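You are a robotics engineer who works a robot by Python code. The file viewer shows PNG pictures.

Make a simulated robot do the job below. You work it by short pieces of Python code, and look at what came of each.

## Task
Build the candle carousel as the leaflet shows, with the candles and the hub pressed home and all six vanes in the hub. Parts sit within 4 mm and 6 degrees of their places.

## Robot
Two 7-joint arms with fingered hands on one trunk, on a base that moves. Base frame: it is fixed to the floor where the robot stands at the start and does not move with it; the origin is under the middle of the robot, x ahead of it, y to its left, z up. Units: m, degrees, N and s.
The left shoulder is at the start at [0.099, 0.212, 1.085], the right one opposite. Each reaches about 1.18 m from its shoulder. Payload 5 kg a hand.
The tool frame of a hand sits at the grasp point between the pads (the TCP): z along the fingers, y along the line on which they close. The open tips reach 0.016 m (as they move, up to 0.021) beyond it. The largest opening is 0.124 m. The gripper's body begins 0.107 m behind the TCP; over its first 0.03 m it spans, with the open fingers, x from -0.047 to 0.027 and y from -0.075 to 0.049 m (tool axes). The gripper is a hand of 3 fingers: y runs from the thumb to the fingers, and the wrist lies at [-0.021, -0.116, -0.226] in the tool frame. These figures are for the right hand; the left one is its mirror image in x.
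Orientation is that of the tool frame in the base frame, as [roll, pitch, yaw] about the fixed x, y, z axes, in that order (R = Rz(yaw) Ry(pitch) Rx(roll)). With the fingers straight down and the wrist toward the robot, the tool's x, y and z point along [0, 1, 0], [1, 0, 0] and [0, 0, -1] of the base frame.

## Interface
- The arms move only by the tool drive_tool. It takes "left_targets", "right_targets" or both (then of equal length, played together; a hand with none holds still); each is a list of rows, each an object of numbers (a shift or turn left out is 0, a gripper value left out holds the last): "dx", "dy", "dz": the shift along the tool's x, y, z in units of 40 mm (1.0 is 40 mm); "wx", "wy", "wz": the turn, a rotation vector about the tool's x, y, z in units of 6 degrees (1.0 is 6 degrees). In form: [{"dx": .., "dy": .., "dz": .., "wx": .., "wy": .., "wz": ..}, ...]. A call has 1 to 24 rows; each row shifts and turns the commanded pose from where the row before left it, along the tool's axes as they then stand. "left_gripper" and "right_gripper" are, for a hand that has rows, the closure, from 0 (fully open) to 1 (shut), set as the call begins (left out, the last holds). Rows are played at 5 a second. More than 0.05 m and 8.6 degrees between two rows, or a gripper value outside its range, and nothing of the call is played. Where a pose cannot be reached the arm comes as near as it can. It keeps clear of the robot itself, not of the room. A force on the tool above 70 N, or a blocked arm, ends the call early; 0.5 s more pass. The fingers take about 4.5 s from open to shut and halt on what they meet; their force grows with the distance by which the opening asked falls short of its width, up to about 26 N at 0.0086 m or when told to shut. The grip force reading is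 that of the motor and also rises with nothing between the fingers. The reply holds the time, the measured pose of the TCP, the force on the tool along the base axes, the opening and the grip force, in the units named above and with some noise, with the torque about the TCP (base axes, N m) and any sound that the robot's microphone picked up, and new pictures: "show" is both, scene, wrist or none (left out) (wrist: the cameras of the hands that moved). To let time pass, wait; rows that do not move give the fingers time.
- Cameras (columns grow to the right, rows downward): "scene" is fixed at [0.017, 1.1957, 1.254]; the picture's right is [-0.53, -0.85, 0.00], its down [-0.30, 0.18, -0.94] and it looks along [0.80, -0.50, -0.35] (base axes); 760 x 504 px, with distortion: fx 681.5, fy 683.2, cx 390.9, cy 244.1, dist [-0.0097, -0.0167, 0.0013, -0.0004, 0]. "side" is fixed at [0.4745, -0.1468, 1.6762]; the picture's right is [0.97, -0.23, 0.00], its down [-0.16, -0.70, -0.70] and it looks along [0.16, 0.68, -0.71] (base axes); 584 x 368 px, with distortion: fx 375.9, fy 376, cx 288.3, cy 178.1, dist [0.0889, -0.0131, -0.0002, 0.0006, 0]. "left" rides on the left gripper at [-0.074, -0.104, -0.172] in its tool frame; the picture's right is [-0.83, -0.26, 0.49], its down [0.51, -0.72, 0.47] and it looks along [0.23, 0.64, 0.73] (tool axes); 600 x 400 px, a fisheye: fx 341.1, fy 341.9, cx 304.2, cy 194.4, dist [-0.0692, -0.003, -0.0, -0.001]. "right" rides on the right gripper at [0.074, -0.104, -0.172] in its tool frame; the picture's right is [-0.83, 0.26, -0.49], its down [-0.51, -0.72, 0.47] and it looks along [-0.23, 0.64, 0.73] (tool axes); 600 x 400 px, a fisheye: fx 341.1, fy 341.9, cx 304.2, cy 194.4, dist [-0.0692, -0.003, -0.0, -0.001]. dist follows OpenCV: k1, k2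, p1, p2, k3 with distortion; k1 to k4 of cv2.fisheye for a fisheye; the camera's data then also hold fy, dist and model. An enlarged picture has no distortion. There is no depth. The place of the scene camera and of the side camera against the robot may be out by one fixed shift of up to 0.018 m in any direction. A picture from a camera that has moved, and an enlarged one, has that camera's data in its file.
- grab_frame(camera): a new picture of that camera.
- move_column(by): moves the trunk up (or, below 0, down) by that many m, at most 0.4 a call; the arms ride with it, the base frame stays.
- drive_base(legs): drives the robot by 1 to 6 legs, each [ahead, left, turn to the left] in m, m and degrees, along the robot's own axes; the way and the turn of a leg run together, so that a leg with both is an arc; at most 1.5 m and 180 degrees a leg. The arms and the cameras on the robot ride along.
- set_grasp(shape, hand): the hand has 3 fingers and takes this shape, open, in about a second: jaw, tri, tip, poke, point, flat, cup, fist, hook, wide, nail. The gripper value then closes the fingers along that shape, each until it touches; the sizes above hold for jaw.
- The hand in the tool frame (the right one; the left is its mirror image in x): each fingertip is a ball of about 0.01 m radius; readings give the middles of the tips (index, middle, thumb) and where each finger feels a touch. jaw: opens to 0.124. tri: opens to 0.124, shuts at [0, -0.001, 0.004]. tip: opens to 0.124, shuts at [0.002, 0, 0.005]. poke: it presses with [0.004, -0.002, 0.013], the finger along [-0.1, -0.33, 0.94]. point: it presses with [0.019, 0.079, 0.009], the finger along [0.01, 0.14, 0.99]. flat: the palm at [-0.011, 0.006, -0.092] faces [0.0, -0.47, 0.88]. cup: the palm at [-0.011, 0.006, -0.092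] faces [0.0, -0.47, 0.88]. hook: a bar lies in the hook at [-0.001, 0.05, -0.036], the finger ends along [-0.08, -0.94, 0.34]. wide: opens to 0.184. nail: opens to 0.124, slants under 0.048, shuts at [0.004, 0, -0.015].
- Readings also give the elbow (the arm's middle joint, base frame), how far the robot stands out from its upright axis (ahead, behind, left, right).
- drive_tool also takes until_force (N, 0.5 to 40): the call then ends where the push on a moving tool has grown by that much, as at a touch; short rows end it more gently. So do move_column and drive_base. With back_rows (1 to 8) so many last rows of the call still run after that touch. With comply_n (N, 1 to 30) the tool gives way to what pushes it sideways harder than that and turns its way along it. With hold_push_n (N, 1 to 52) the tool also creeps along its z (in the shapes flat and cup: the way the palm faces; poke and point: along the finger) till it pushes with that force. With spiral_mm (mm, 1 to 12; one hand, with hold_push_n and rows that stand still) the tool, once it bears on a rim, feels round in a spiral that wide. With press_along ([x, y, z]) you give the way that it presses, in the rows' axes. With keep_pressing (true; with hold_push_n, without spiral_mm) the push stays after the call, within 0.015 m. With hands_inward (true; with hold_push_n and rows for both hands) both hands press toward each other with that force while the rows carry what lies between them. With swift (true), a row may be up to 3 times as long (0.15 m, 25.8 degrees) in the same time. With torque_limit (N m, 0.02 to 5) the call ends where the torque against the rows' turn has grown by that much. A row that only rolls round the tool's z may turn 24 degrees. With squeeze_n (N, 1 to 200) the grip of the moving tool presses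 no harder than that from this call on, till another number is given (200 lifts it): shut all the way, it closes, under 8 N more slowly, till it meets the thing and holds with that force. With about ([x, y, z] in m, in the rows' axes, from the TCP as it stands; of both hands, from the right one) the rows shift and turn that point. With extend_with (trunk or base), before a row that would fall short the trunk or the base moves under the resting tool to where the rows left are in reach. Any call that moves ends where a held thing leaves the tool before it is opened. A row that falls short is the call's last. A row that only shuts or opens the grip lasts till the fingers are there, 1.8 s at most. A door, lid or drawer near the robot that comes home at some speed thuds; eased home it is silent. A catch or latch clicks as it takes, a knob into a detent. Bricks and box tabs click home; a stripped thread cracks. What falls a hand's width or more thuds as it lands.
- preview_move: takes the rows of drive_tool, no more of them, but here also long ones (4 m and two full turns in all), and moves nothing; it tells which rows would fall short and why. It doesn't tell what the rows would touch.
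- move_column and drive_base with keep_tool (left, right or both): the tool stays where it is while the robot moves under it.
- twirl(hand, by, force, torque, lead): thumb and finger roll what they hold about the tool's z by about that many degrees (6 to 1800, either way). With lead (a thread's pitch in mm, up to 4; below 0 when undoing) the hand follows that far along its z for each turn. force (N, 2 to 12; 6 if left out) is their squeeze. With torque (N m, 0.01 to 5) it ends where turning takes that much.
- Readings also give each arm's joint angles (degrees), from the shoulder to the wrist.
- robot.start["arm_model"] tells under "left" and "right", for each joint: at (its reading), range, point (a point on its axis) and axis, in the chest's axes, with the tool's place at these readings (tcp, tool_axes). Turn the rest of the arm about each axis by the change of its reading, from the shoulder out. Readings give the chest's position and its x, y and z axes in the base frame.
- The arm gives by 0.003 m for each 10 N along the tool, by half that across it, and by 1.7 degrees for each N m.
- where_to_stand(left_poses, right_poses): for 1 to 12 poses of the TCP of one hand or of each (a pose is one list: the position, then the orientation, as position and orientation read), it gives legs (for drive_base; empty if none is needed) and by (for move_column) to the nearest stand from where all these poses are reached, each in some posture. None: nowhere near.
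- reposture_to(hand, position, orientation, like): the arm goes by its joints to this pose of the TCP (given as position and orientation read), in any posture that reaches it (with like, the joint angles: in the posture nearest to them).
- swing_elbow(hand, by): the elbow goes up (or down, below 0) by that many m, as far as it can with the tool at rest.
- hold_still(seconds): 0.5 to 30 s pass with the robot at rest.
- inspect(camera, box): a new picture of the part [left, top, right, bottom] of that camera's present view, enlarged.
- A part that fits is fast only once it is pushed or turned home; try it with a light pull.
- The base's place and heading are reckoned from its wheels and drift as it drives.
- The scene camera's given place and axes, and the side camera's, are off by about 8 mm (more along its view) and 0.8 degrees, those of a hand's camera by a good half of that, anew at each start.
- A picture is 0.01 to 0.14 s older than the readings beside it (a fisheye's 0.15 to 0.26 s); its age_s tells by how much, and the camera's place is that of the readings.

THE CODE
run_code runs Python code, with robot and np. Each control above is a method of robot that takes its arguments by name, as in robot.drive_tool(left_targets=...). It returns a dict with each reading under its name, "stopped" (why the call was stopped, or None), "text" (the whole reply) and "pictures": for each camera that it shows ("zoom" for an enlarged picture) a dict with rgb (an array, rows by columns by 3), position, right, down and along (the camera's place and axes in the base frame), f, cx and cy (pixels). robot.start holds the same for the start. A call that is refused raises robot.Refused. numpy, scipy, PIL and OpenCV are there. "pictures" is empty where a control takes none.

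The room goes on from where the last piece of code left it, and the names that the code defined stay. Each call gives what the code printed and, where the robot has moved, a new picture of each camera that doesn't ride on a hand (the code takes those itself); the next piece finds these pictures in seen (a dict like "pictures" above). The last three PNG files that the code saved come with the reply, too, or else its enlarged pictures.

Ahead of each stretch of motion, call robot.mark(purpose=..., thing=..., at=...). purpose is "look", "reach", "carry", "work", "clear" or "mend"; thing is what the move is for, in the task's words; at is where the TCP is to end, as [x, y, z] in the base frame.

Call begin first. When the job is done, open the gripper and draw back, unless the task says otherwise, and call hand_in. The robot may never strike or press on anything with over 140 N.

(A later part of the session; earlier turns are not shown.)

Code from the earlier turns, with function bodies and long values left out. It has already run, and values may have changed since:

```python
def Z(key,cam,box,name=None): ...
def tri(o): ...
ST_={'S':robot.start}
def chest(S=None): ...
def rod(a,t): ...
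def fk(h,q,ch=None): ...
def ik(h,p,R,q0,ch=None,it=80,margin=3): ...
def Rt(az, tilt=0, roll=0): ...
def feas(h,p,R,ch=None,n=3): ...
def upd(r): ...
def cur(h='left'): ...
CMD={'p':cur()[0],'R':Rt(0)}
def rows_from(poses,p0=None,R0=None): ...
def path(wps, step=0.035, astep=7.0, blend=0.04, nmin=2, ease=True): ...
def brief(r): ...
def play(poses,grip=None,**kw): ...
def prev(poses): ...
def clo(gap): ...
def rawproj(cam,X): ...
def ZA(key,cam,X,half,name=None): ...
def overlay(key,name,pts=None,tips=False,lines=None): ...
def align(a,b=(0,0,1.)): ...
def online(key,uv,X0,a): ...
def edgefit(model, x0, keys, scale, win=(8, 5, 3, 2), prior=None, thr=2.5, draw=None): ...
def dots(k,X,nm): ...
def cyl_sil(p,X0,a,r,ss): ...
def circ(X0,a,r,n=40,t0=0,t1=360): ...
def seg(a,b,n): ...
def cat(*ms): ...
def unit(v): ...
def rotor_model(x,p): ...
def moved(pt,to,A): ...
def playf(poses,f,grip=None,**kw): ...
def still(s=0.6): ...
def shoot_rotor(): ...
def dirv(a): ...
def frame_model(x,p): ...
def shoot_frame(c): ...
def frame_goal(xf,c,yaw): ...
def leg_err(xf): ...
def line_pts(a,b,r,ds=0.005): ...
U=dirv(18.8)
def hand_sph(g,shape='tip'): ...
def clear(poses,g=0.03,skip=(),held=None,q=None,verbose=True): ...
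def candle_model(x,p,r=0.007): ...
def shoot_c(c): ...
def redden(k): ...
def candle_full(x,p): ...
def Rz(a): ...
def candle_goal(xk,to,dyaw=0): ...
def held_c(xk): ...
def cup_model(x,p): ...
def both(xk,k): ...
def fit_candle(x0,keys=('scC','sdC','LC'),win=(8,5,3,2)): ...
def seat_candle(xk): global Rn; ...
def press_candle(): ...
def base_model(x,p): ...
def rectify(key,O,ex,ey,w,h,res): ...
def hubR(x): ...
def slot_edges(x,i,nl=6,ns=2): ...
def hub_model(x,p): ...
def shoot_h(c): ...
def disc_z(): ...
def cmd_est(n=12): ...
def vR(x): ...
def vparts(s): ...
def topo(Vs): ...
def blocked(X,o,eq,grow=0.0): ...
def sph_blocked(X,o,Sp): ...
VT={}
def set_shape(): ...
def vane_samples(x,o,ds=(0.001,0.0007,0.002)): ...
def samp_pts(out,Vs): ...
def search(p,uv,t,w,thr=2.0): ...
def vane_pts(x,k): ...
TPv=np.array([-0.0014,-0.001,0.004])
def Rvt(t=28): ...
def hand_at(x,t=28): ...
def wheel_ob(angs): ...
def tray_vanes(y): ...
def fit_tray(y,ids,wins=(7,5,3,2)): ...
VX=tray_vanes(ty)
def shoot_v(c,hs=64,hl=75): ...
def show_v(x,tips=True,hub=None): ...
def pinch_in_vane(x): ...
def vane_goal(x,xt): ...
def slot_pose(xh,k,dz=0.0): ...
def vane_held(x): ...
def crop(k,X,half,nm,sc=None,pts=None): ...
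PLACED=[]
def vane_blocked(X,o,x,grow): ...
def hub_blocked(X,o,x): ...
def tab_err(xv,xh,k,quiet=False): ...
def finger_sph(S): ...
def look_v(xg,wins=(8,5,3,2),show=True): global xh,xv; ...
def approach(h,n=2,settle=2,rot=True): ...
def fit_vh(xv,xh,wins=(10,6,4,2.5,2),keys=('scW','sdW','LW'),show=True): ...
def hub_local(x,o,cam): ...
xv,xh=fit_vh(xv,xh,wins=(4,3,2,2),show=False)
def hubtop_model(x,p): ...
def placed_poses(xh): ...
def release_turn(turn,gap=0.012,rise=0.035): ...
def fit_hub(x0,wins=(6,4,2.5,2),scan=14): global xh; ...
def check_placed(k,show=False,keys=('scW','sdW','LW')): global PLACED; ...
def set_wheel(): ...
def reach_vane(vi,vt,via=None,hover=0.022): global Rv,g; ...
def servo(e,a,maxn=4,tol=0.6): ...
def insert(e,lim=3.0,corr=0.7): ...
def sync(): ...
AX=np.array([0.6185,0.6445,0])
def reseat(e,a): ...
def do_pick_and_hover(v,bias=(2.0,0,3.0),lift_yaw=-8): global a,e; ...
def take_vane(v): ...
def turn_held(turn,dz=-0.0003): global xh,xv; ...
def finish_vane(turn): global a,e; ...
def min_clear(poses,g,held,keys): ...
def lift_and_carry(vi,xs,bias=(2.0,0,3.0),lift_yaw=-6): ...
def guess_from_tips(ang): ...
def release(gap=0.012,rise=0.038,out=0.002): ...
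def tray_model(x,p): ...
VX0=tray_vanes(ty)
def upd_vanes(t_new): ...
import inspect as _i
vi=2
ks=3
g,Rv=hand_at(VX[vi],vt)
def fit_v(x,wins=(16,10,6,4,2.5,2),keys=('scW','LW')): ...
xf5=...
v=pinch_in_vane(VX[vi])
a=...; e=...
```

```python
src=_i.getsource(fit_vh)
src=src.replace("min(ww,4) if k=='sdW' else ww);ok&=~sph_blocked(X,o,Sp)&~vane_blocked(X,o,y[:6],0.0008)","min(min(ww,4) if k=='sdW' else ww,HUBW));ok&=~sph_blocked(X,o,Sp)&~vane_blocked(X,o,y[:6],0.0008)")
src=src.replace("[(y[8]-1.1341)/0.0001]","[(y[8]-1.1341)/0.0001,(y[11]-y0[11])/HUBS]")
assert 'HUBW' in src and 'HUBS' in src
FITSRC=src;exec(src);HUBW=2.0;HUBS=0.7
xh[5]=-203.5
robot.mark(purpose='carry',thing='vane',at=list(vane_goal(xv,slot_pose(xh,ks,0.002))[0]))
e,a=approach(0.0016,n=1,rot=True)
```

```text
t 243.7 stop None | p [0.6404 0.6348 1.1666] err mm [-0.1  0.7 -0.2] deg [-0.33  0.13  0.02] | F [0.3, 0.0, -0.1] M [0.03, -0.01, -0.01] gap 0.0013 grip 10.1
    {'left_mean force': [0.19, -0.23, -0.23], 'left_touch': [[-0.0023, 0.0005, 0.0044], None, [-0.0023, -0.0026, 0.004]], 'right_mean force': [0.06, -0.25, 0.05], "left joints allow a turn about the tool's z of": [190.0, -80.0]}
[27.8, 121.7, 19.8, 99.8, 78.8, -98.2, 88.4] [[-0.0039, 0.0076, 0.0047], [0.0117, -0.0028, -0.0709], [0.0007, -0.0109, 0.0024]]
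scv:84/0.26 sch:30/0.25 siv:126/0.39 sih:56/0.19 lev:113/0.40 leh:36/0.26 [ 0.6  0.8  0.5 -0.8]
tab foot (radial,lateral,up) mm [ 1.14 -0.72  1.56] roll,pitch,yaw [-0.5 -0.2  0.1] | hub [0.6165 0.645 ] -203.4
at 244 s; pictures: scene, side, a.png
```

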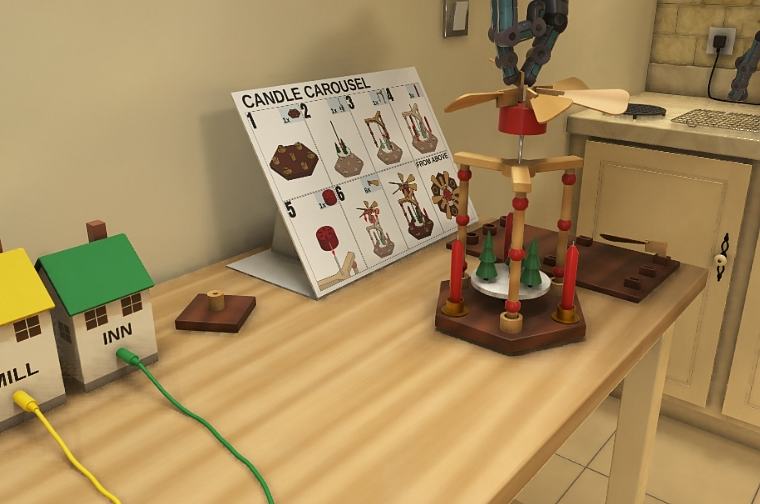

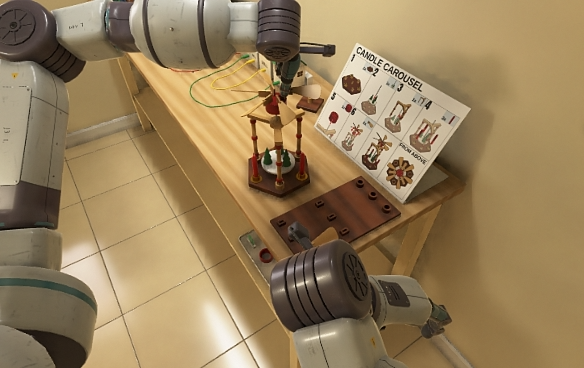

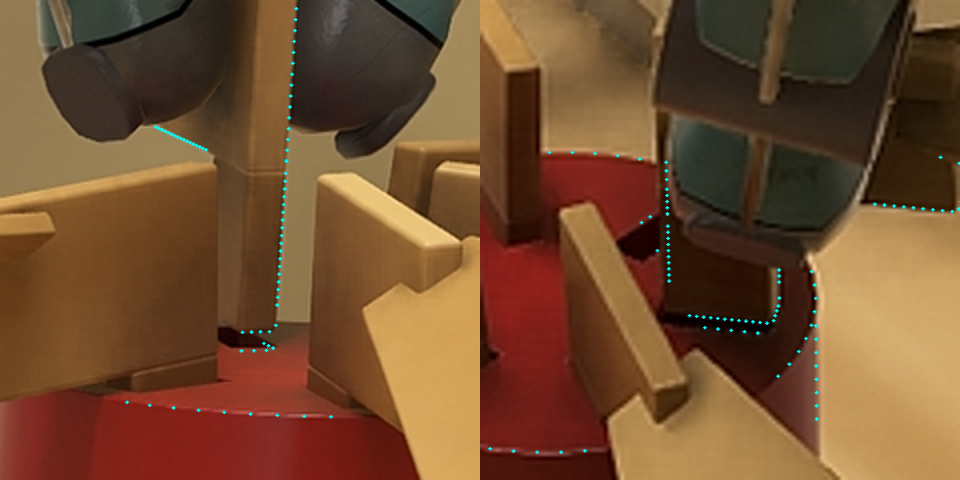

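```python
e[0]=0.7
HUBW=4;HUBS=5
e,a=insert(e,corr=0.6)
```

```text
t 246.1 stop stopped in row 9 (left hand): the force on the tool changed by as much as was asked; the commanded pose now lies on the row's line, as far along as the tool got | p [0.6391 0.636  1.1514] err mm [-1.1  1.4  6.2] deg [-0.33  0.13  0.02] | F [1.2, 0.4, 0.2] M [0.01, 0.03, 0.02] gap 0.0016 grip 10.1
    {'left_touch': [[-0.0036, 0.0005, 0.0036], None, [-0.0012, -0.0024, 0.0046]], "left joints allow a turn about the tool's z of": [200.0, -90.0], 'stopped in row 9 (left hand)': "the force on the tool changed by as much as was asked; the commanded pose now lies on the row's line, as far along as the tool got"}
travel 0.015200000000000102
scv:39/0.34 sch:27/0.35 siv:86/0.33 sih:33/0.22 lev:103/0.51 leh:18/0.21 [ 0.4  0.8  0.4 -0.8]
tab foot (radial,lateral,up) mm [  0.37  -0.24 -14.01] roll,pitch,yaw [-0.5  0.1  0.8] | hub [0.6167 0.6444] -204.3
at 246 s; pictures: scene, side, a.png
```

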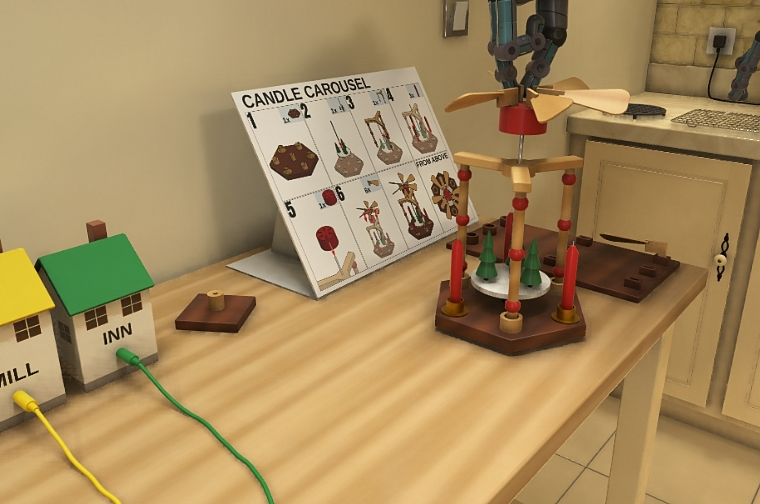

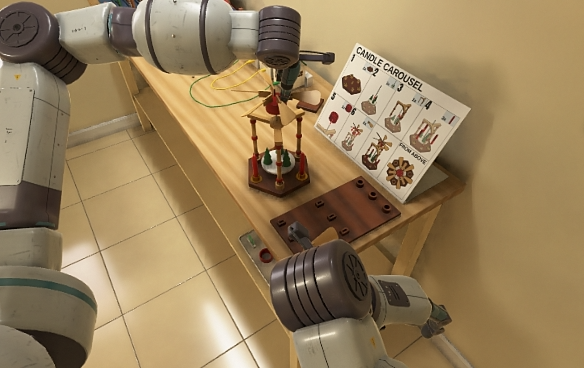

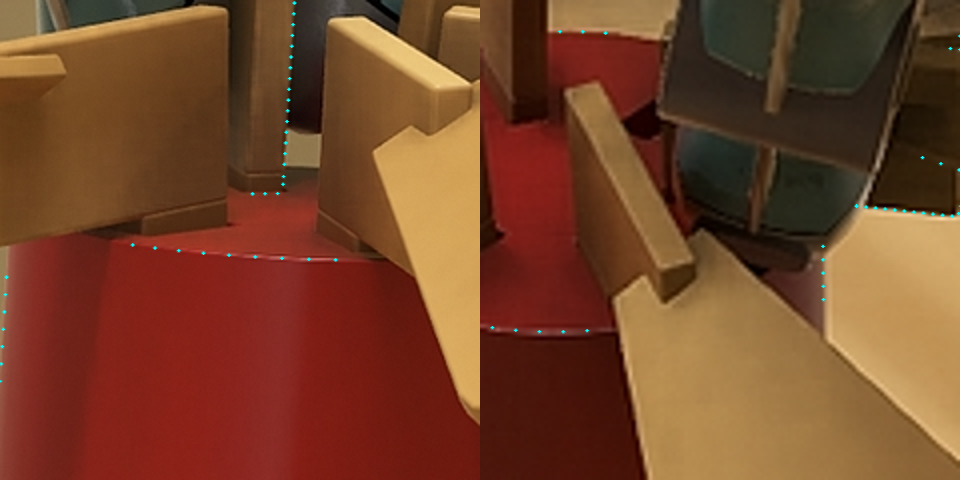

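```python
HUBW=20;HUBS=30
ok=finish_vane(-63);print(ok,PLACED,xh)
```

```text
sync mm [-0.1  0.6 -1.7] meas-est [-1.1  0.8  1.6]
t 248.5 stop None | p [0.6215 0.6211 1.1499] err mm [-0.3 -0.4  0.4] deg [ 0.05 -0.45 -0.03] | F [-0.2, -1.2, 2.1] M [0.02, -0.03, -0.01] gap 0.0016 grip 10.1
    {'left_touch': [[-0.0035, 0.0012, 0.0035], None, [-0.0019, -0.0027, 0.0048]], "left joints allow a turn about the tool's z of": [170.0, -170.0]}
scv:24/0.28 sch:36/0.25 siv:110/0.28 sih:29/0.06 lev:109/0.31 leh:17/0.34 [ 0.5  0.7  0.3 -1. ]
tab foot (radial,lateral,up) mm [  0.97   0.52 -14.  ] roll,pitch,yaw [ 1.2  0.3 -2.1] | hub [0.6165 0.645 ] -262.7
t 249.8 stop None | p [0.6219 0.6207 1.1493] err mm [ 0.1 -0.8  0.1] deg [-0.02 -0.16  0.19] | F [0.1, 1.2, 1.5] M [0.0, 0.02, 0.01] gap 0.0118 grip 0.1
    {'left_touch': [None, None, [-0.0005, -0.021, 0.0154]], "left joints allow a turn about the tool's z of": [170.0, -170.0]}
[[-0.003, 0.0133, 0.0049], [0.0117, -0.0028, -0.0709], [0.0001, -0.0182, 0.0032]]
recentre 0
t 251.5 stop None | p [0.6204 0.6188 1.1888] err mm [-1.7 -0.7  1.3] deg [-0.02 -0.16  0.19] | F [-0.7, 0.5, -0.8] M [0.01, 0.0, 0.01] gap 0.0106 grip 0.1
    {"left joints allow a turn about the tool's z of": [170.0, -170.0]}
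[(-277.2, 98), (-263.0, 120), (-263.1, 122), (-263.0, 122), (-252.9, 95)]
hub [   0.6169    0.6452    1.134    -0.0017   -0.0074 -263.1159]
scv:40/0.35 sch:62/0.23 siv:131/0.28 sih:75/0.27 lev:88/0.17 leh:50/0.23 [ 0.5  0.7  0.3 -0.9]
vane 3 tab foot (radial,lateral,up) mm [ -1.48   0.56 -14.3 ] roll,pitch,yaw [-0.1  3.7  0.4] | hub [0.6168 0.6453] -263.5
   total deg 3.7
True [-1, 0, 1, 2, 3] [   0.6169    0.6452    1.134    -0.0017   -0.0074 -263.1159]
at 252 s; pictures: scene, side, a.png, b.png, c.png
```

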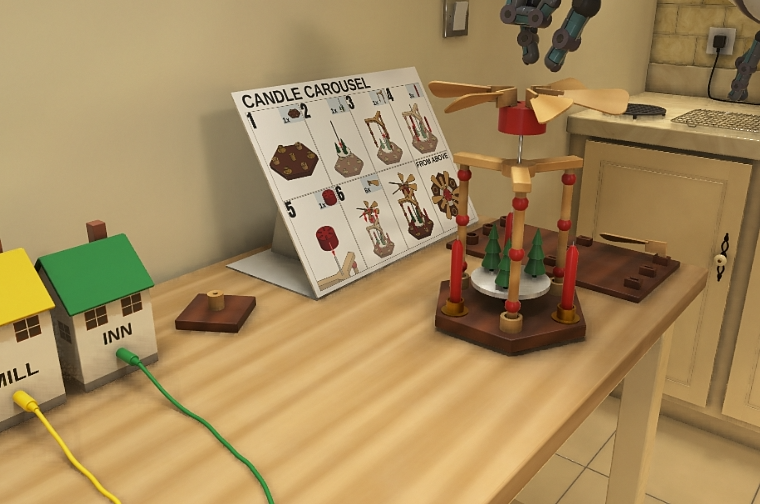

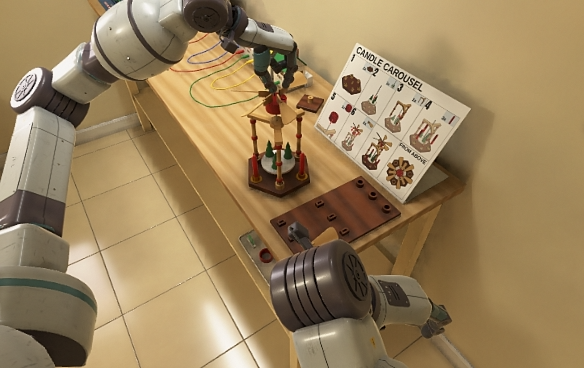

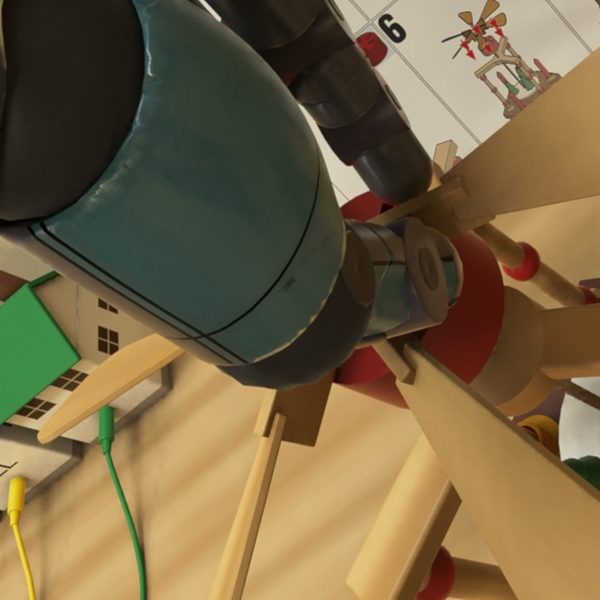

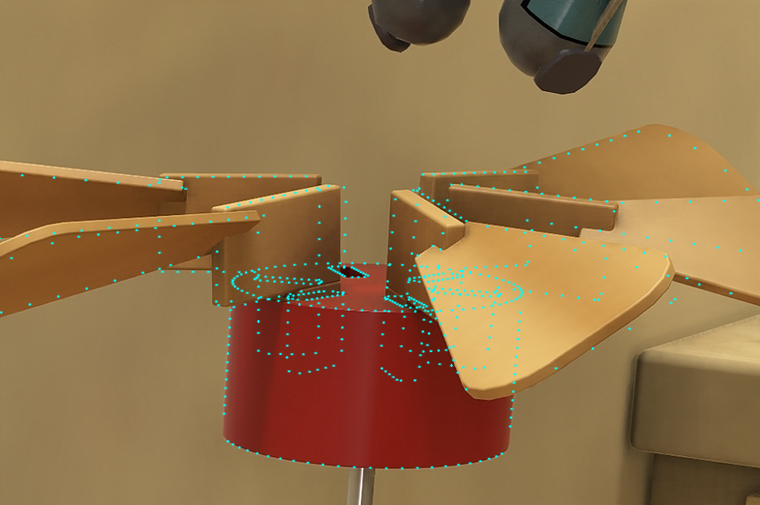

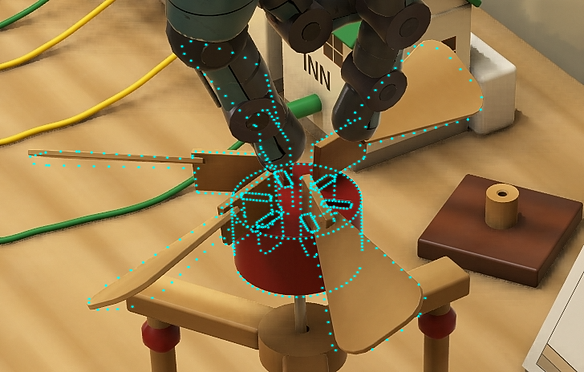

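```python
print(VT['V'],TPv)
vi=3;vt=5;ks=4
VX[3][:3]=VX0[3][:3]+[0.0008,-0.0008,0]
ps=reach_vane(vi,vt,via=[((0.625,0.53,1.21),Rt(25,4)),((0.63,0.40,1.17),Rt(62,4)),((0.634,0.35,1.05),Rt(88,6))])
print(g,None if ps is None else len(ps))
shoot_v(VX[vi][:3]+U*0.025+[0,0,0.015]);show_v(VX[vi],tips=False)
```

```text
[array([[-0.0056, -0.002 ,  0.    ],
       [-0.0056, -0.002 ,  0.018 ],
       [-0.0056,  0.002 ,  0.    ],
       [-0.0056,  0.002 ,  0.018 ],
       [ 0.0255, -0.002 ,  0.    ],
       [ 0.0255, -0.002 ,  0.018 ],
       [ 0.0255,  0.002 ,  0.    ],
       [ 0.0255,  0.002 ,  0.018 ]]), array([[-0.0056, -0.002 , -0.0141],
       [-0.0056, -0.002 ,  0.    ],
       [-0.0056,  0.002 , -0.0141],
       [-0.0056,  0.002 ,  0.    ],
       [ 0.0056, -0.002 , -0.0141],
       [ 0.0056, -0.002 ,  0.    ],
       [ 0.0056,  0.002 , -0.0141],
       [ 0.0056,  0.002 ,  0.    ],
       [-0.0056, -0.002 , -0.0161],
       [-0.0056,  0.002 , -0.0161],
       [ 0.0056, -0.002 , -0.0161],
       [ 0.0056,  0.002 , -0.0161]]), array([[ 0.0196, -0.0046,  0.0094],
       [ 0.0196, -0.0057,  0.0113],
       [ 0.0196,  0.0057,  0.0148],
       [ 0.0196,  0.0046,  0.0167],
       [ 0.084 , -0.0182,  0.0022],
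       [ 0.084 , -0.0193,  0.0041],
       [ 0.084 ,  0.0193,  0.022 ],
       [ 0.084 ,  0.0182,  0.0239],
       [ 0.0906, -0.016 ,  0.0033],
       [ 0.0906, -0.017 ,  0.0053],
       [ 0.0906,  0.017 ,  0.0208],
       [ 0.0906,  0.016 ,  0.0227],
       [ 0.0935, -0.0125,  0.0052],
       [ 0.0935, -0.0135,  0.0072],
       [ 0.0935,  0.0135,  0.0189],
       [ 0.0935,  0.0125,  0.0209],
       [ 0.0952, -0.0092,  0.0069],
       [ 0.0952, -0.0102,  0.0089],
       [ 0.0952,  0.0102,  0.0172],
       [ 0.0952,  0.0092,  0.0191]])] [-0.0014 -0.001   0.004 ]
17
{'hub': (42, 0, 0), 'wheel': (23, 0, 0)} q [  -8.  144.   34.  107.  114. -104.  157.] elbow [0.4  0.48 1.34]
[0.6292 0.3451 0.9042] 17
at 252 s; pictures: scene, side, a.png, b.png, c.png
```

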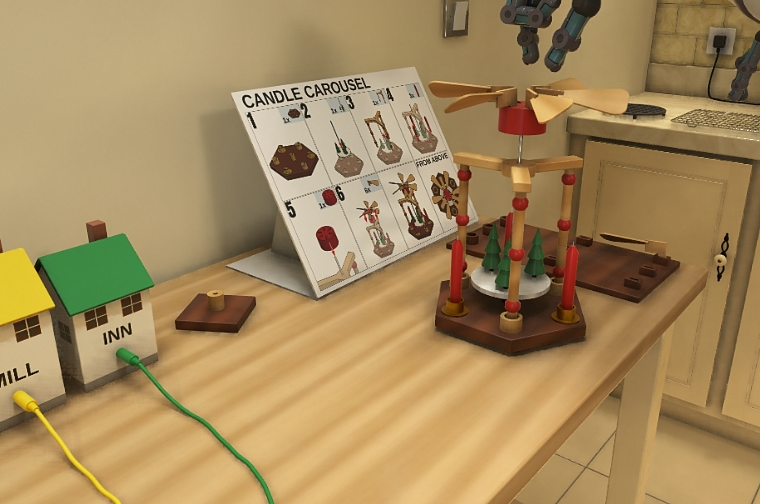

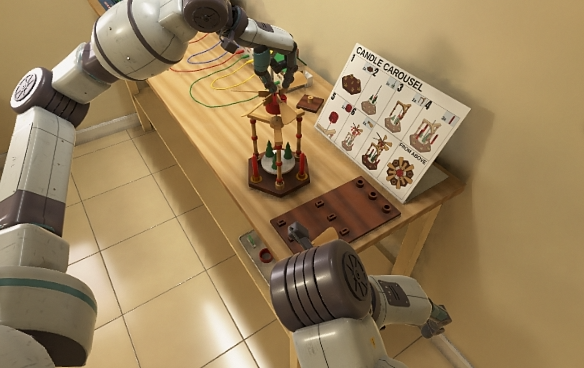

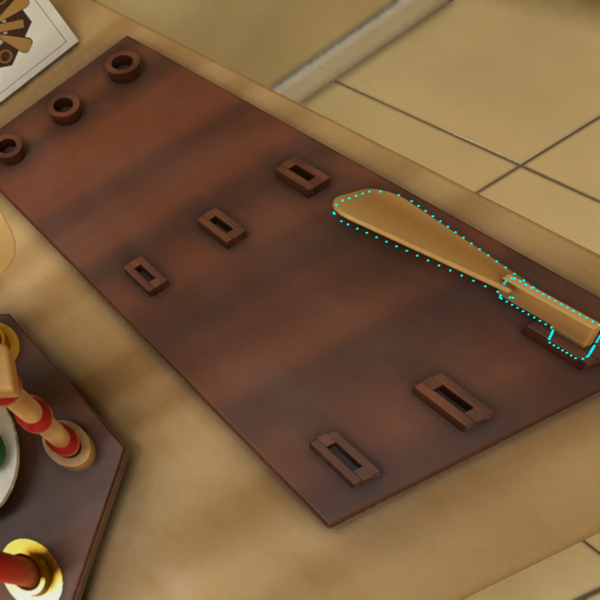

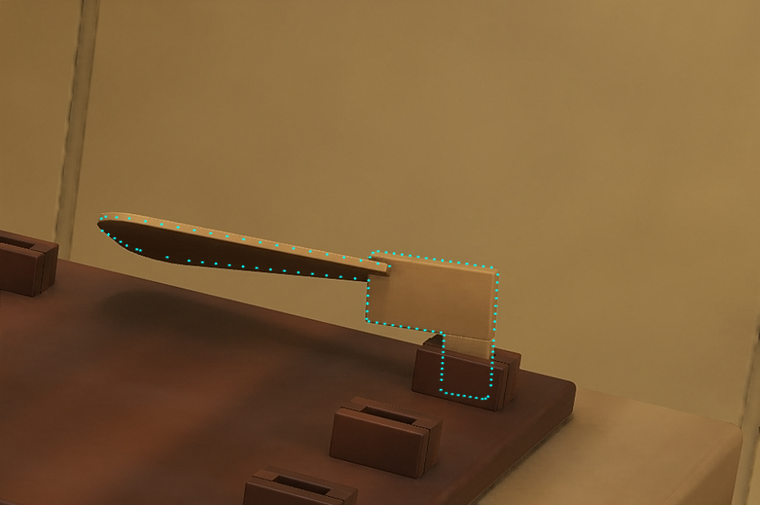

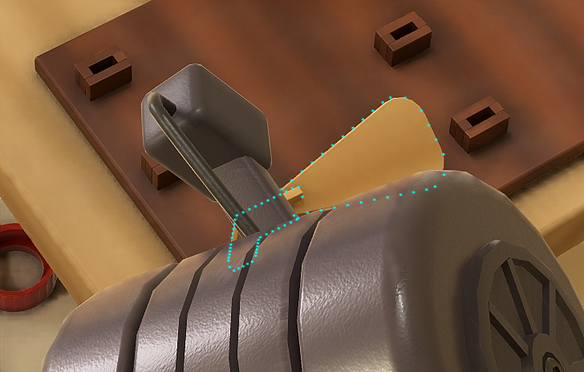

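```python
PV=np.array([0.0090,0,0.0144])
ps=reach_vane(vi,vt,via=[((0.625,0.53,1.21),Rt(25,4)),((0.63,0.40,1.17),Rt(62,4)),((0.634,0.35,1.05),Rt(88,6))])
robot.mark(purpose='reach',thing='vane',at=list(g))
r=play((ps+[ps[-1]]*2)[:24],grip=clo(0.019));v=pinch_in_vane(VX[vi])
shoot_v(VX[vi][:3]+U*0.025+[0,0,0.015])
x0=VX[vi].copy();x0[3]=4;x0[:3]+=-dirv(x0[5]+90)*0.012*np.sin(np.radians(4))
xf=fit_v(x0,wins=(10,6,4,2.5,2));print(xf,xf-VX[vi]);pinch_in_vane(xf);show_v(xf)
```

```text
17
{'hub': (42, 0, 0), 'wheel': (23, 0, 0)} q [  -8.  144.   34.  107.  114. -104.  157.] elbow [0.4  0.48 1.34]
t 255.5 stop None | p [0.6284 0.343  0.928 ] err mm [-1.4 -2.3  1.1] deg [-0.26 -0.15 -0.13] | F [0.4, 0.0, -0.2] M [-0.04, -0.02, -0.03] gap 0.0167 grip 0.1
    {'left_mean force': [-0.1, 0.08, -0.02], 'right_mean force': [0.15, 0.11, -0.05], "left joints allow a turn about the tool's z of": [320.0, -20.0]}
pinch in vane frame mm [ 5.  -1.7 37.2]
[(152, 0.49), (100, 0.32)] [-0.3783  0.1643 -0.0068 -0.1257 -0.3211  0.0557] [ 2.0249 -0.1491]
[ 0.6227  0.3403  0.8861  0.3486  5.5462 19.2669] [ 0.0017 -0.0014 -0.001   0.3486  0.5462  0.5977]
pinch in vane frame mm [ 3.3  0.4 38.2]
at 256 s; pictures: scene, side, a.png, b.png, c.png
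```

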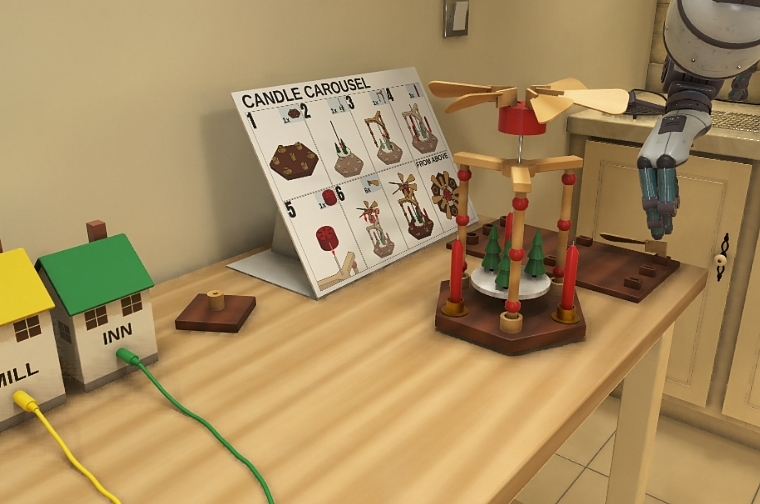

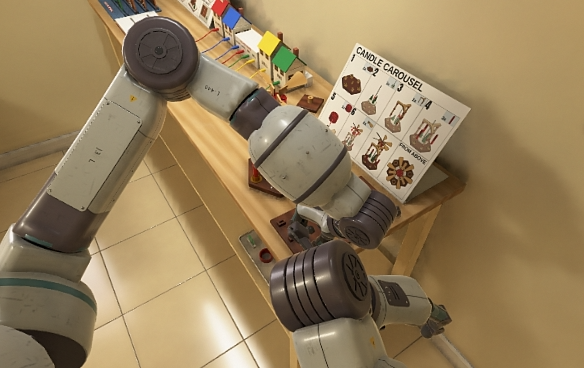

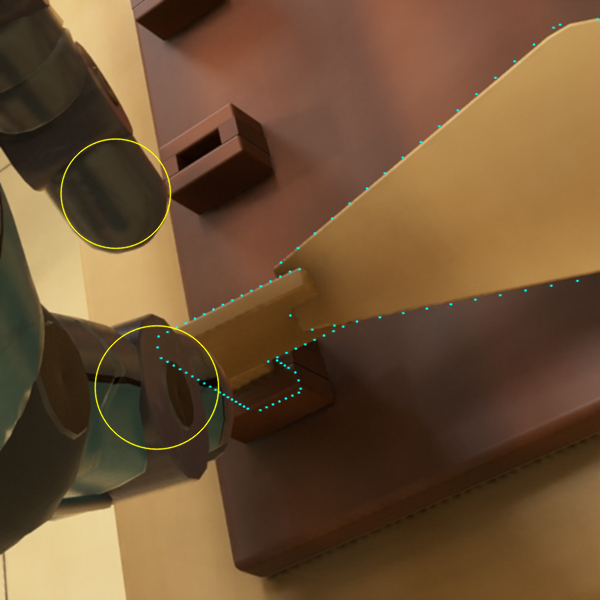

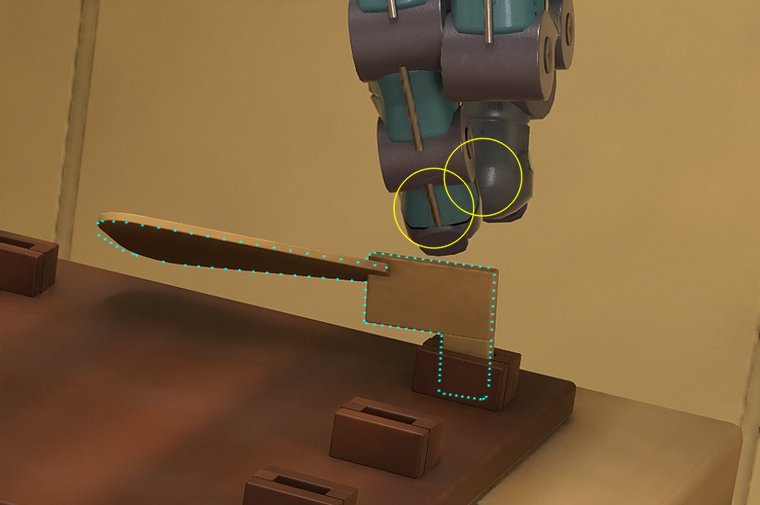

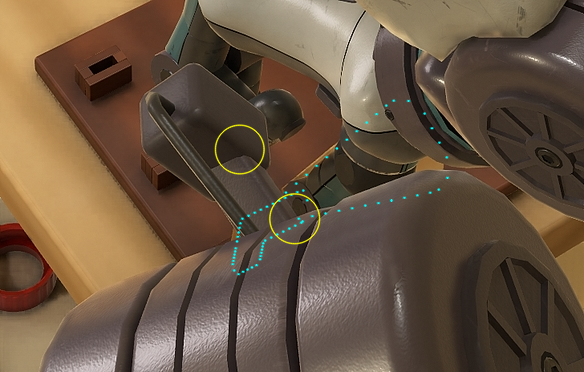

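```python
VX[3][:3]=[0.6218,0.3411,0.8866]
v=pinch_in_vane(VX[vi])+[0.8,0,-1.2]
HUBW=2.5;HUBS=1.0
ok=do_pick_and_hover(v,bias=(1.4,0,2.6))
```

```text
pinch in vane frame mm [ 4.4 -0.8 37.7]
t 256.7 stop None | p [0.63   0.3446 0.9048] err mm [-1.4 -1.7  0.2] deg [-0.26 -0.15 -0.13] | F [0.9, -0.5, 0.5] M [-0.05, -0.01, -0.02] gap 0.0167 grip 0.1
    {"left joints allow a turn about the tool's z of": [320.0, -20.0]}
pinch in vane frame mm [ 8.4  0.2 14.7]
t 258.8 stop None | p [0.6301 0.3445 0.9051] err mm [-1.3 -1.8  0.5] deg [-0.26 -0.15 -0.13] | F [-0.1, -0.9, -0.1] M [0.0, -0.04, -0.02] gap 0.0001 grip 9.9
    {'left_mean force': [0.05, -0.29, -0.02], 'left_touch': [[-0.003, 0.0026, 0.0042], None, [-0.0002, -0.0017, 0.0052]], 'right_mean force': [-0.01, 0.04, 0.11], "left joints allow a turn about the tool's z of": [320.0, -20.0]}
[[-0.0034, 0.0097, 0.0051], [0.0131, -0.0042, -0.0686], [0.0004, -0.0093, 0.0034]]
pinch in vane frame mm [ 8.4  0.1 15. ]
True
18 clear 0.037300607646699534
t 260.0 stop None | p [0.6328 0.3469 0.9243] err mm [-0.2  0.   0.6] deg [-0.35 -0.19 -0.22] | F [0.2, 0.5, 0.4] M [-0.02, 0.01, -0.01] gap 0.0001 grip 10.2
    {'left_touch': [[-0.0018, 0.0033, 0.0041], None, [-0.0004, -0.0004, 0.004]], "left joints allow a turn about the tool's z of": [320.0, -20.0]}
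t 264.5 stop None | p [0.642  0.6352 1.1774] err mm [ 1.9  0.9 -0.5] deg [-0.19  0.05 -0.22] | F [0.0, -0.1, -0.7] M [0.0, -0.01, 0.0] gap 0.0007 grip 9.6
    {'left_mean force': [0.13, 0.16, -0.19], 'left_touch': [[-0.0023, 0.0018, 0.004], None, [-0.0019, -0.0014, 0.0042]], 'right_mean force': [0.35, 0.08, -0.13], "left joints allow a turn about the tool's z of": [180.0, -80.0]}
[[-0.0048, 0.0099, 0.005], [0.0129, -0.0035, -0.0707], [0.0004, -0.0093, 0.0034]] [27.3, 122.8, 20.4, 98.6, 79.3, -98.7, 87.6]
True
scv:85/0.26 sch:37/0.46 siv:143/0.33 sih:61/0.24 lev:113/0.48 leh:54/0.24 [ 0.3  0.7  0.  -1.2]
tab foot (radial,lateral,up) mm [ 2.6   0.46 10.74] roll,pitch,yaw [-0.9 -0.2  0.1] | hub [0.6168 0.6452] -263.5
pinch in vane frame mm [ 8.3 -0.4 12.3]
at 265 s; pictures: scene, side, a.png, b.png, c.png
```

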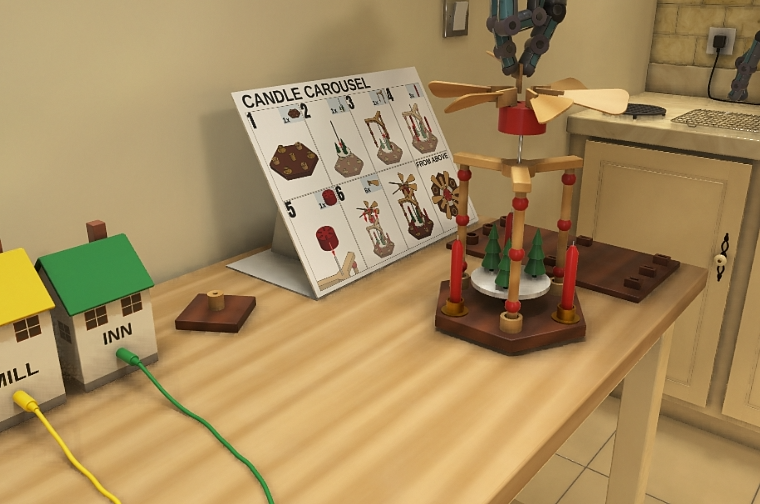

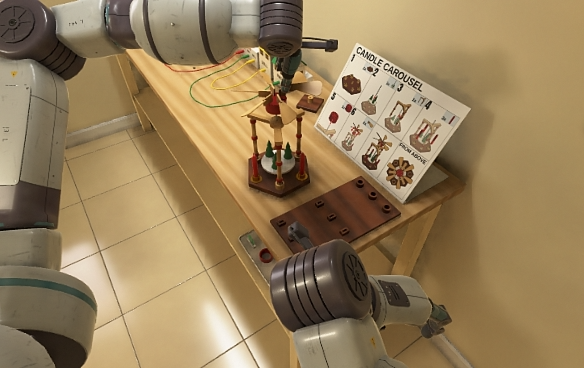

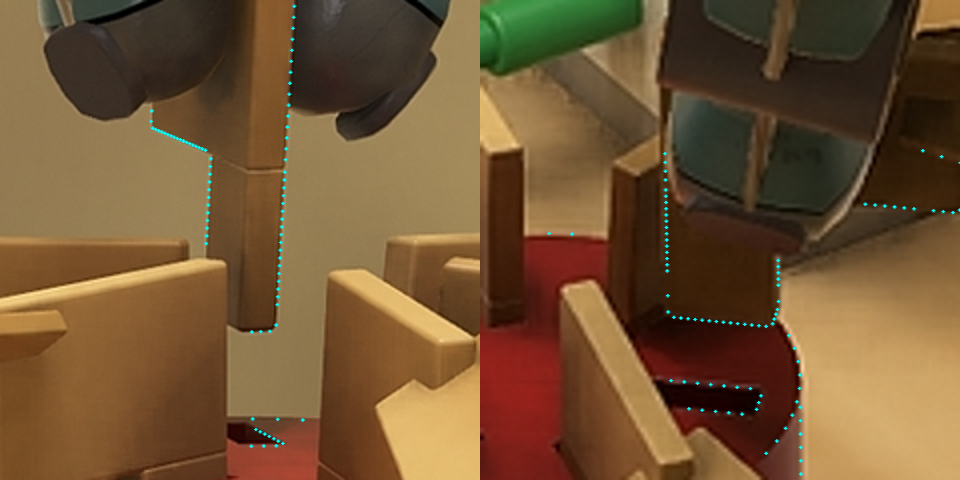

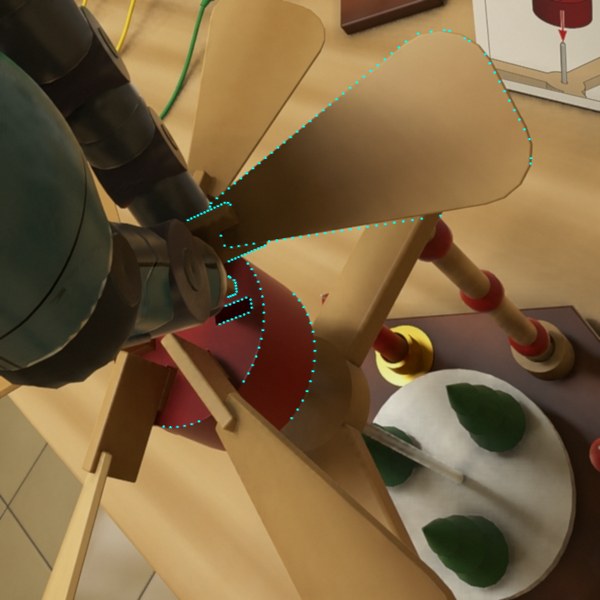

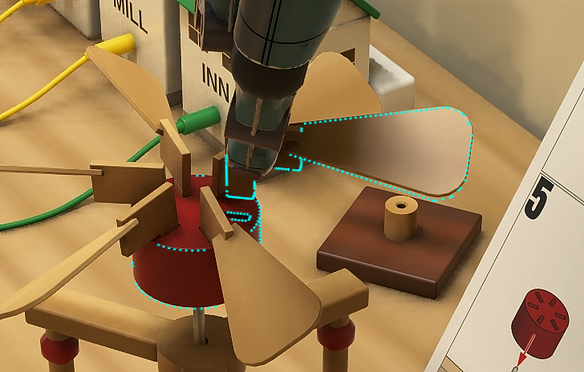

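```python
HUBW=2.0;HUBS=0.7
def approach2(h,gain=0.75,n=2,settle=2):
    xt=slot_pose(xh,ks,0.016+h)
    d=xt[:3]-[0,0,.016]-(xv[:3]+vR(xv)@[0,0,-.016]);d[:2]*=gain;p1,R1=CMD['p']+d,CMD['R'];xt=xv+np.r_[d,0,0,0]
    p0=CMD['p'].copy();ps=[(np.r_[p1[:2],p0[2]+(p1[2]-p0[2])*(k+1)/n],R1) for k in range(n)]
    r=play(ps+[ps[-1]]*settle)
    return look_v(xt)
e,a=approach2(0.003,gain=0.9)
ZA('f','scene',np.r_[xv[:2],1.165],40,'b.png')
Sp=finger_sph(ST_['S']);print(((Sp[:,:3]-xv[:3])@vR(xv)*1000).round(1)[:16],Sp[:16,3])
```

```text
t 265.4 stop None | p [0.6395 0.636  1.1713] err mm [1.7 1.1 1.2] deg [-0.19  0.05 -0.22] | F [0.0, 0.1, -0.7] M [0.02, 0.02, 0.03] gap 0.0007 grip 10.0
    {'left_mean force': [-0.3, 0.26, -0.01], 'left_touch': [[-0.0019, 0.0018, 0.0043], None, [-0.0016, -0.002, 0.004]], 'right_mean force': [0.42, 0.16, -0.55], "left joints allow a turn about the tool's z of": [180.0, -80.0]}
scv:71/0.25 sch:35/0.31 siv:131/0.37 sih:57/0.27 lev:118/0.47 leh:45/0.27 [ 0.3  0.  -0.2 -0.8]
tab foot (radial,lateral,up) mm [-0.73 -0.22  3.34] roll,pitch,yaw [-1.  -0.4  0.2] | hub [0.617  0.6452] -263.1
[[ 10.6  11.1  13.8]
 [ 10.2  18.   22.8]
 [  9.8  25.7  32.9]
 [ 10.2  33.2  52.1]
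 [  8.4  -8.7  13.2]
 [  8.9 -12.5  11.6]
 [ 10.2 -14.8  22.3]
 [ 12.4 -22.2  33.3]
 [ 15.6 -33.2  49.9]
 [ 18.8 -43.5  68.5]
 [ 23.1 -55.1  97. ]] [0.009  0.011  0.015  0.016  0.0105 0.009  0.0125 0.017  0.017  0.021  0.026 ]
at 265 s; pictures: scene, side, a.png, b.png
```

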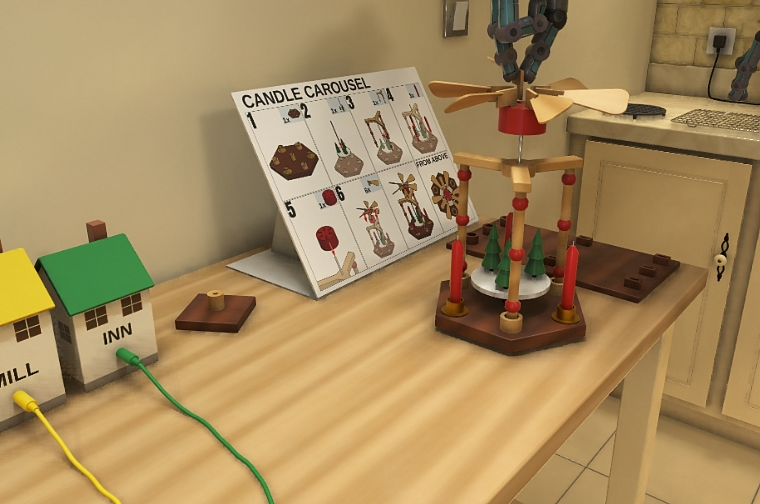

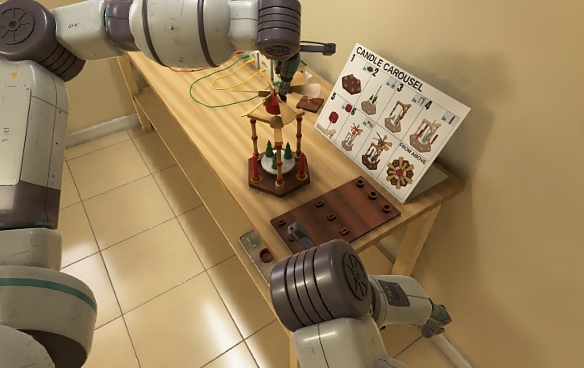

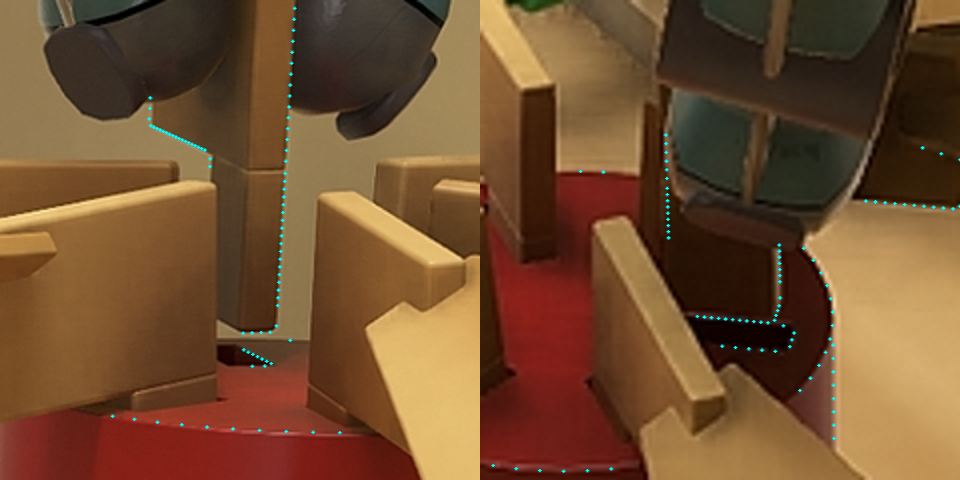

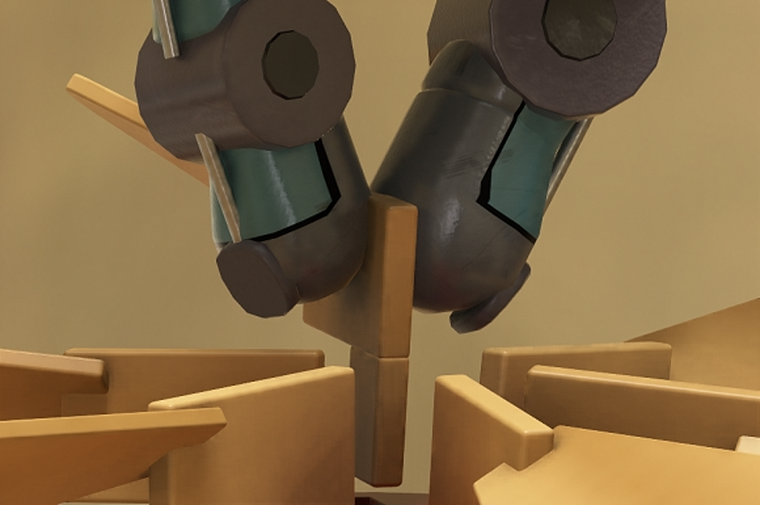

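```python
e,a=approach2(0.0019,gain=0.8,n=1)
if np.abs(e[:2]).max()<0.85:
    HUBW=4;HUBS=5
    e,a=insert(e,corr=0.6)
```

```text
t 266.1 stop None | p [0.6388 0.6356 1.1694] err mm [0.4 0.8 0.8] deg [-0.19  0.05 -0.22] | F [-0.6, 0.0, 0.3] M [-0.01, -0.01, 0.0] gap 0.0007 grip 9.7
    {'left_mean force': [-0.36, 0.35, -0.24], 'left_touch': [[-0.0022, 0.002, 0.0041], None, [-0.002, -0.0021, 0.0047]], 'right_mean force': [-0.24, -0.21, 0.58], "left joints allow a turn about the tool's z of": [180.0, -80.0]}
scv:76/0.22 sch:34/0.41 siv:125/0.28 sih:55/0.25 lev:118/0.49 leh:43/0.24 [ 0.5  0.9  0.4 -0.9]
tab foot (radial,lateral,up) mm [-0.43 -0.29  2.64] roll,pitch,yaw [-0.8 -0.2  0.1] | hub [0.6167 0.6454] -263.1
t 268.5 stop stopped in row 9 (left hand): the force on the tool changed by as much as was asked; the commanded pose now lies on the row's line, as far along as the tool got | p [0.6401 0.635  1.1546] err mm [1.4 0.1 8.6] deg [-0.19  0.05 -0.22] | F [0.0, 0.5, -0.4] M [0.0, -0.03, 0.01] gap 0.0009 grip 9.9
    {'left_touch': [[-0.0017, 0.0035, 0.0038], None, [-0.0025, -0.0009, 0.004]], "left joints allow a turn about the tool's z of": [200.0, -90.0], 'stopped in row 9 (left hand)': "the force on the tool changed by as much as was asked; the commanded pose now lies on the row's line, as far along as the tool got"}
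travel 0.014799999999999924
scv:28/0.26 sch:28/0.23 siv:84/0.36 sih:41/0.19 lev:90/0.25 leh:18/0.28 [ 0.6  0.6  0.4 -0.7]
tab foot (radial,lateral,up) mm [ -0.02   1.17 -14.07] roll,pitch,yaw [-0.4  0.5  3.9] | hub [0.6168 0.6447] -266.4
at 268 s; pictures: scene, side, a.png
```

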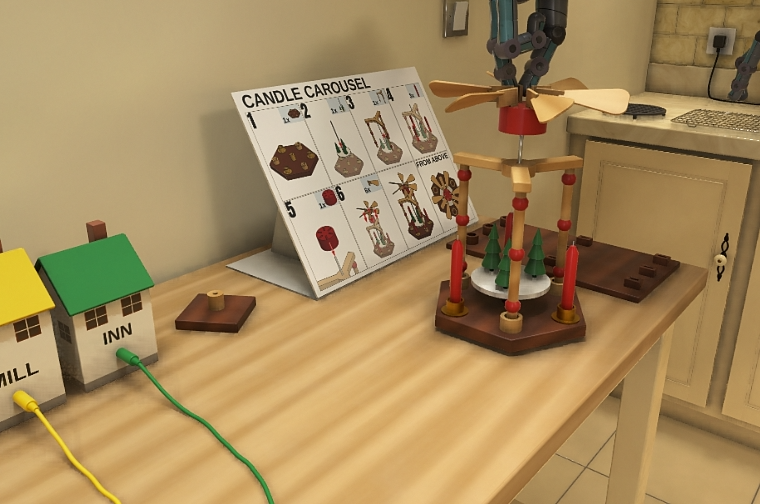

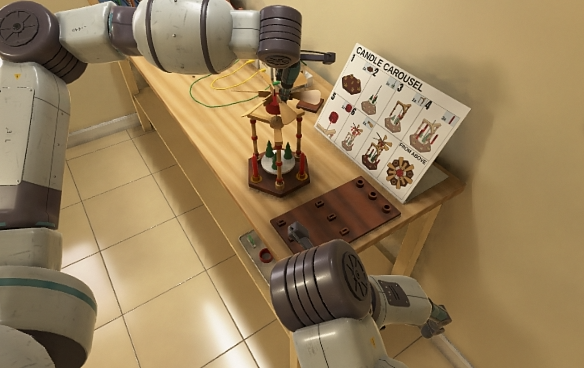

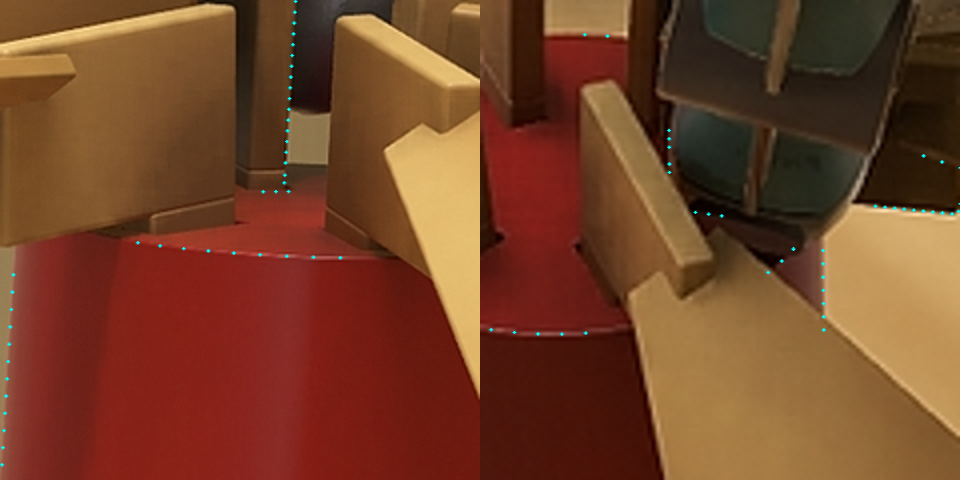

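```python
Z('lf','side',[378,150,434,188],'a.png')
ZA('tS','scene',np.r_[AX[:2],0.945],60,'b.png');ZA('tD','side',np.r_[AX[:2],0.94],45,'c.png')
```

```text
at 268 s; pictures: a.png, b.png, c.png
```

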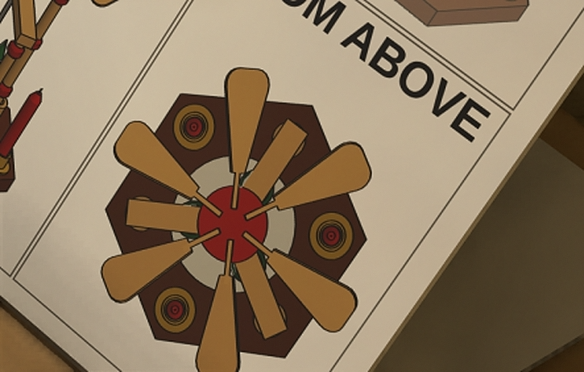

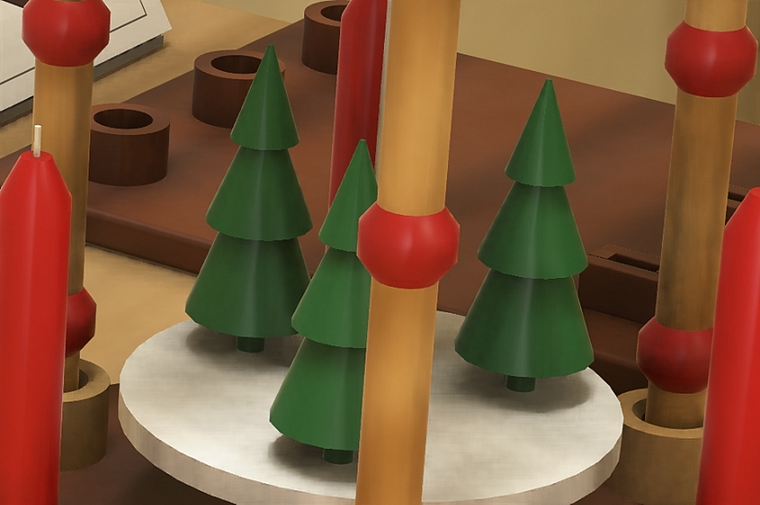

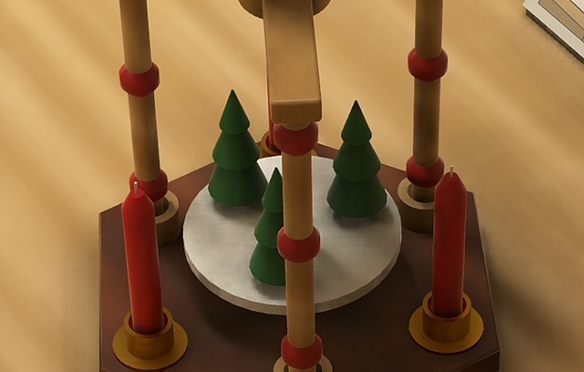

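```python
T=[]
for s_,d_ in (((271,44),(356,99)),((362,139),(232,89)),((549,79),(276,167))):
    t=tri({'tS':s_,'tD':d_});t=t[0] if isinstance(t,tuple) else t;T.append(t)
T=np.array(T);c=T.mean(0);print(T,c,np.degrees(np.arctan2(T[:,1]-c[1],T[:,0]-c[0])),xv,AX)
```

```text
[[0.6495 0.65   0.9815]
 [0.5977 0.6702 0.9811]
 [0.6061 0.6153 0.9808]] [0.6178 0.6452 0.9811] [   8.6724  128.7039 -111.3172] [  0.6331   0.638    1.1361  -0.3827   0.5225 -22.5238] [0.6185 0.6445 0.    ]
at 268 s; pictures: none, as the robot has not moved
```

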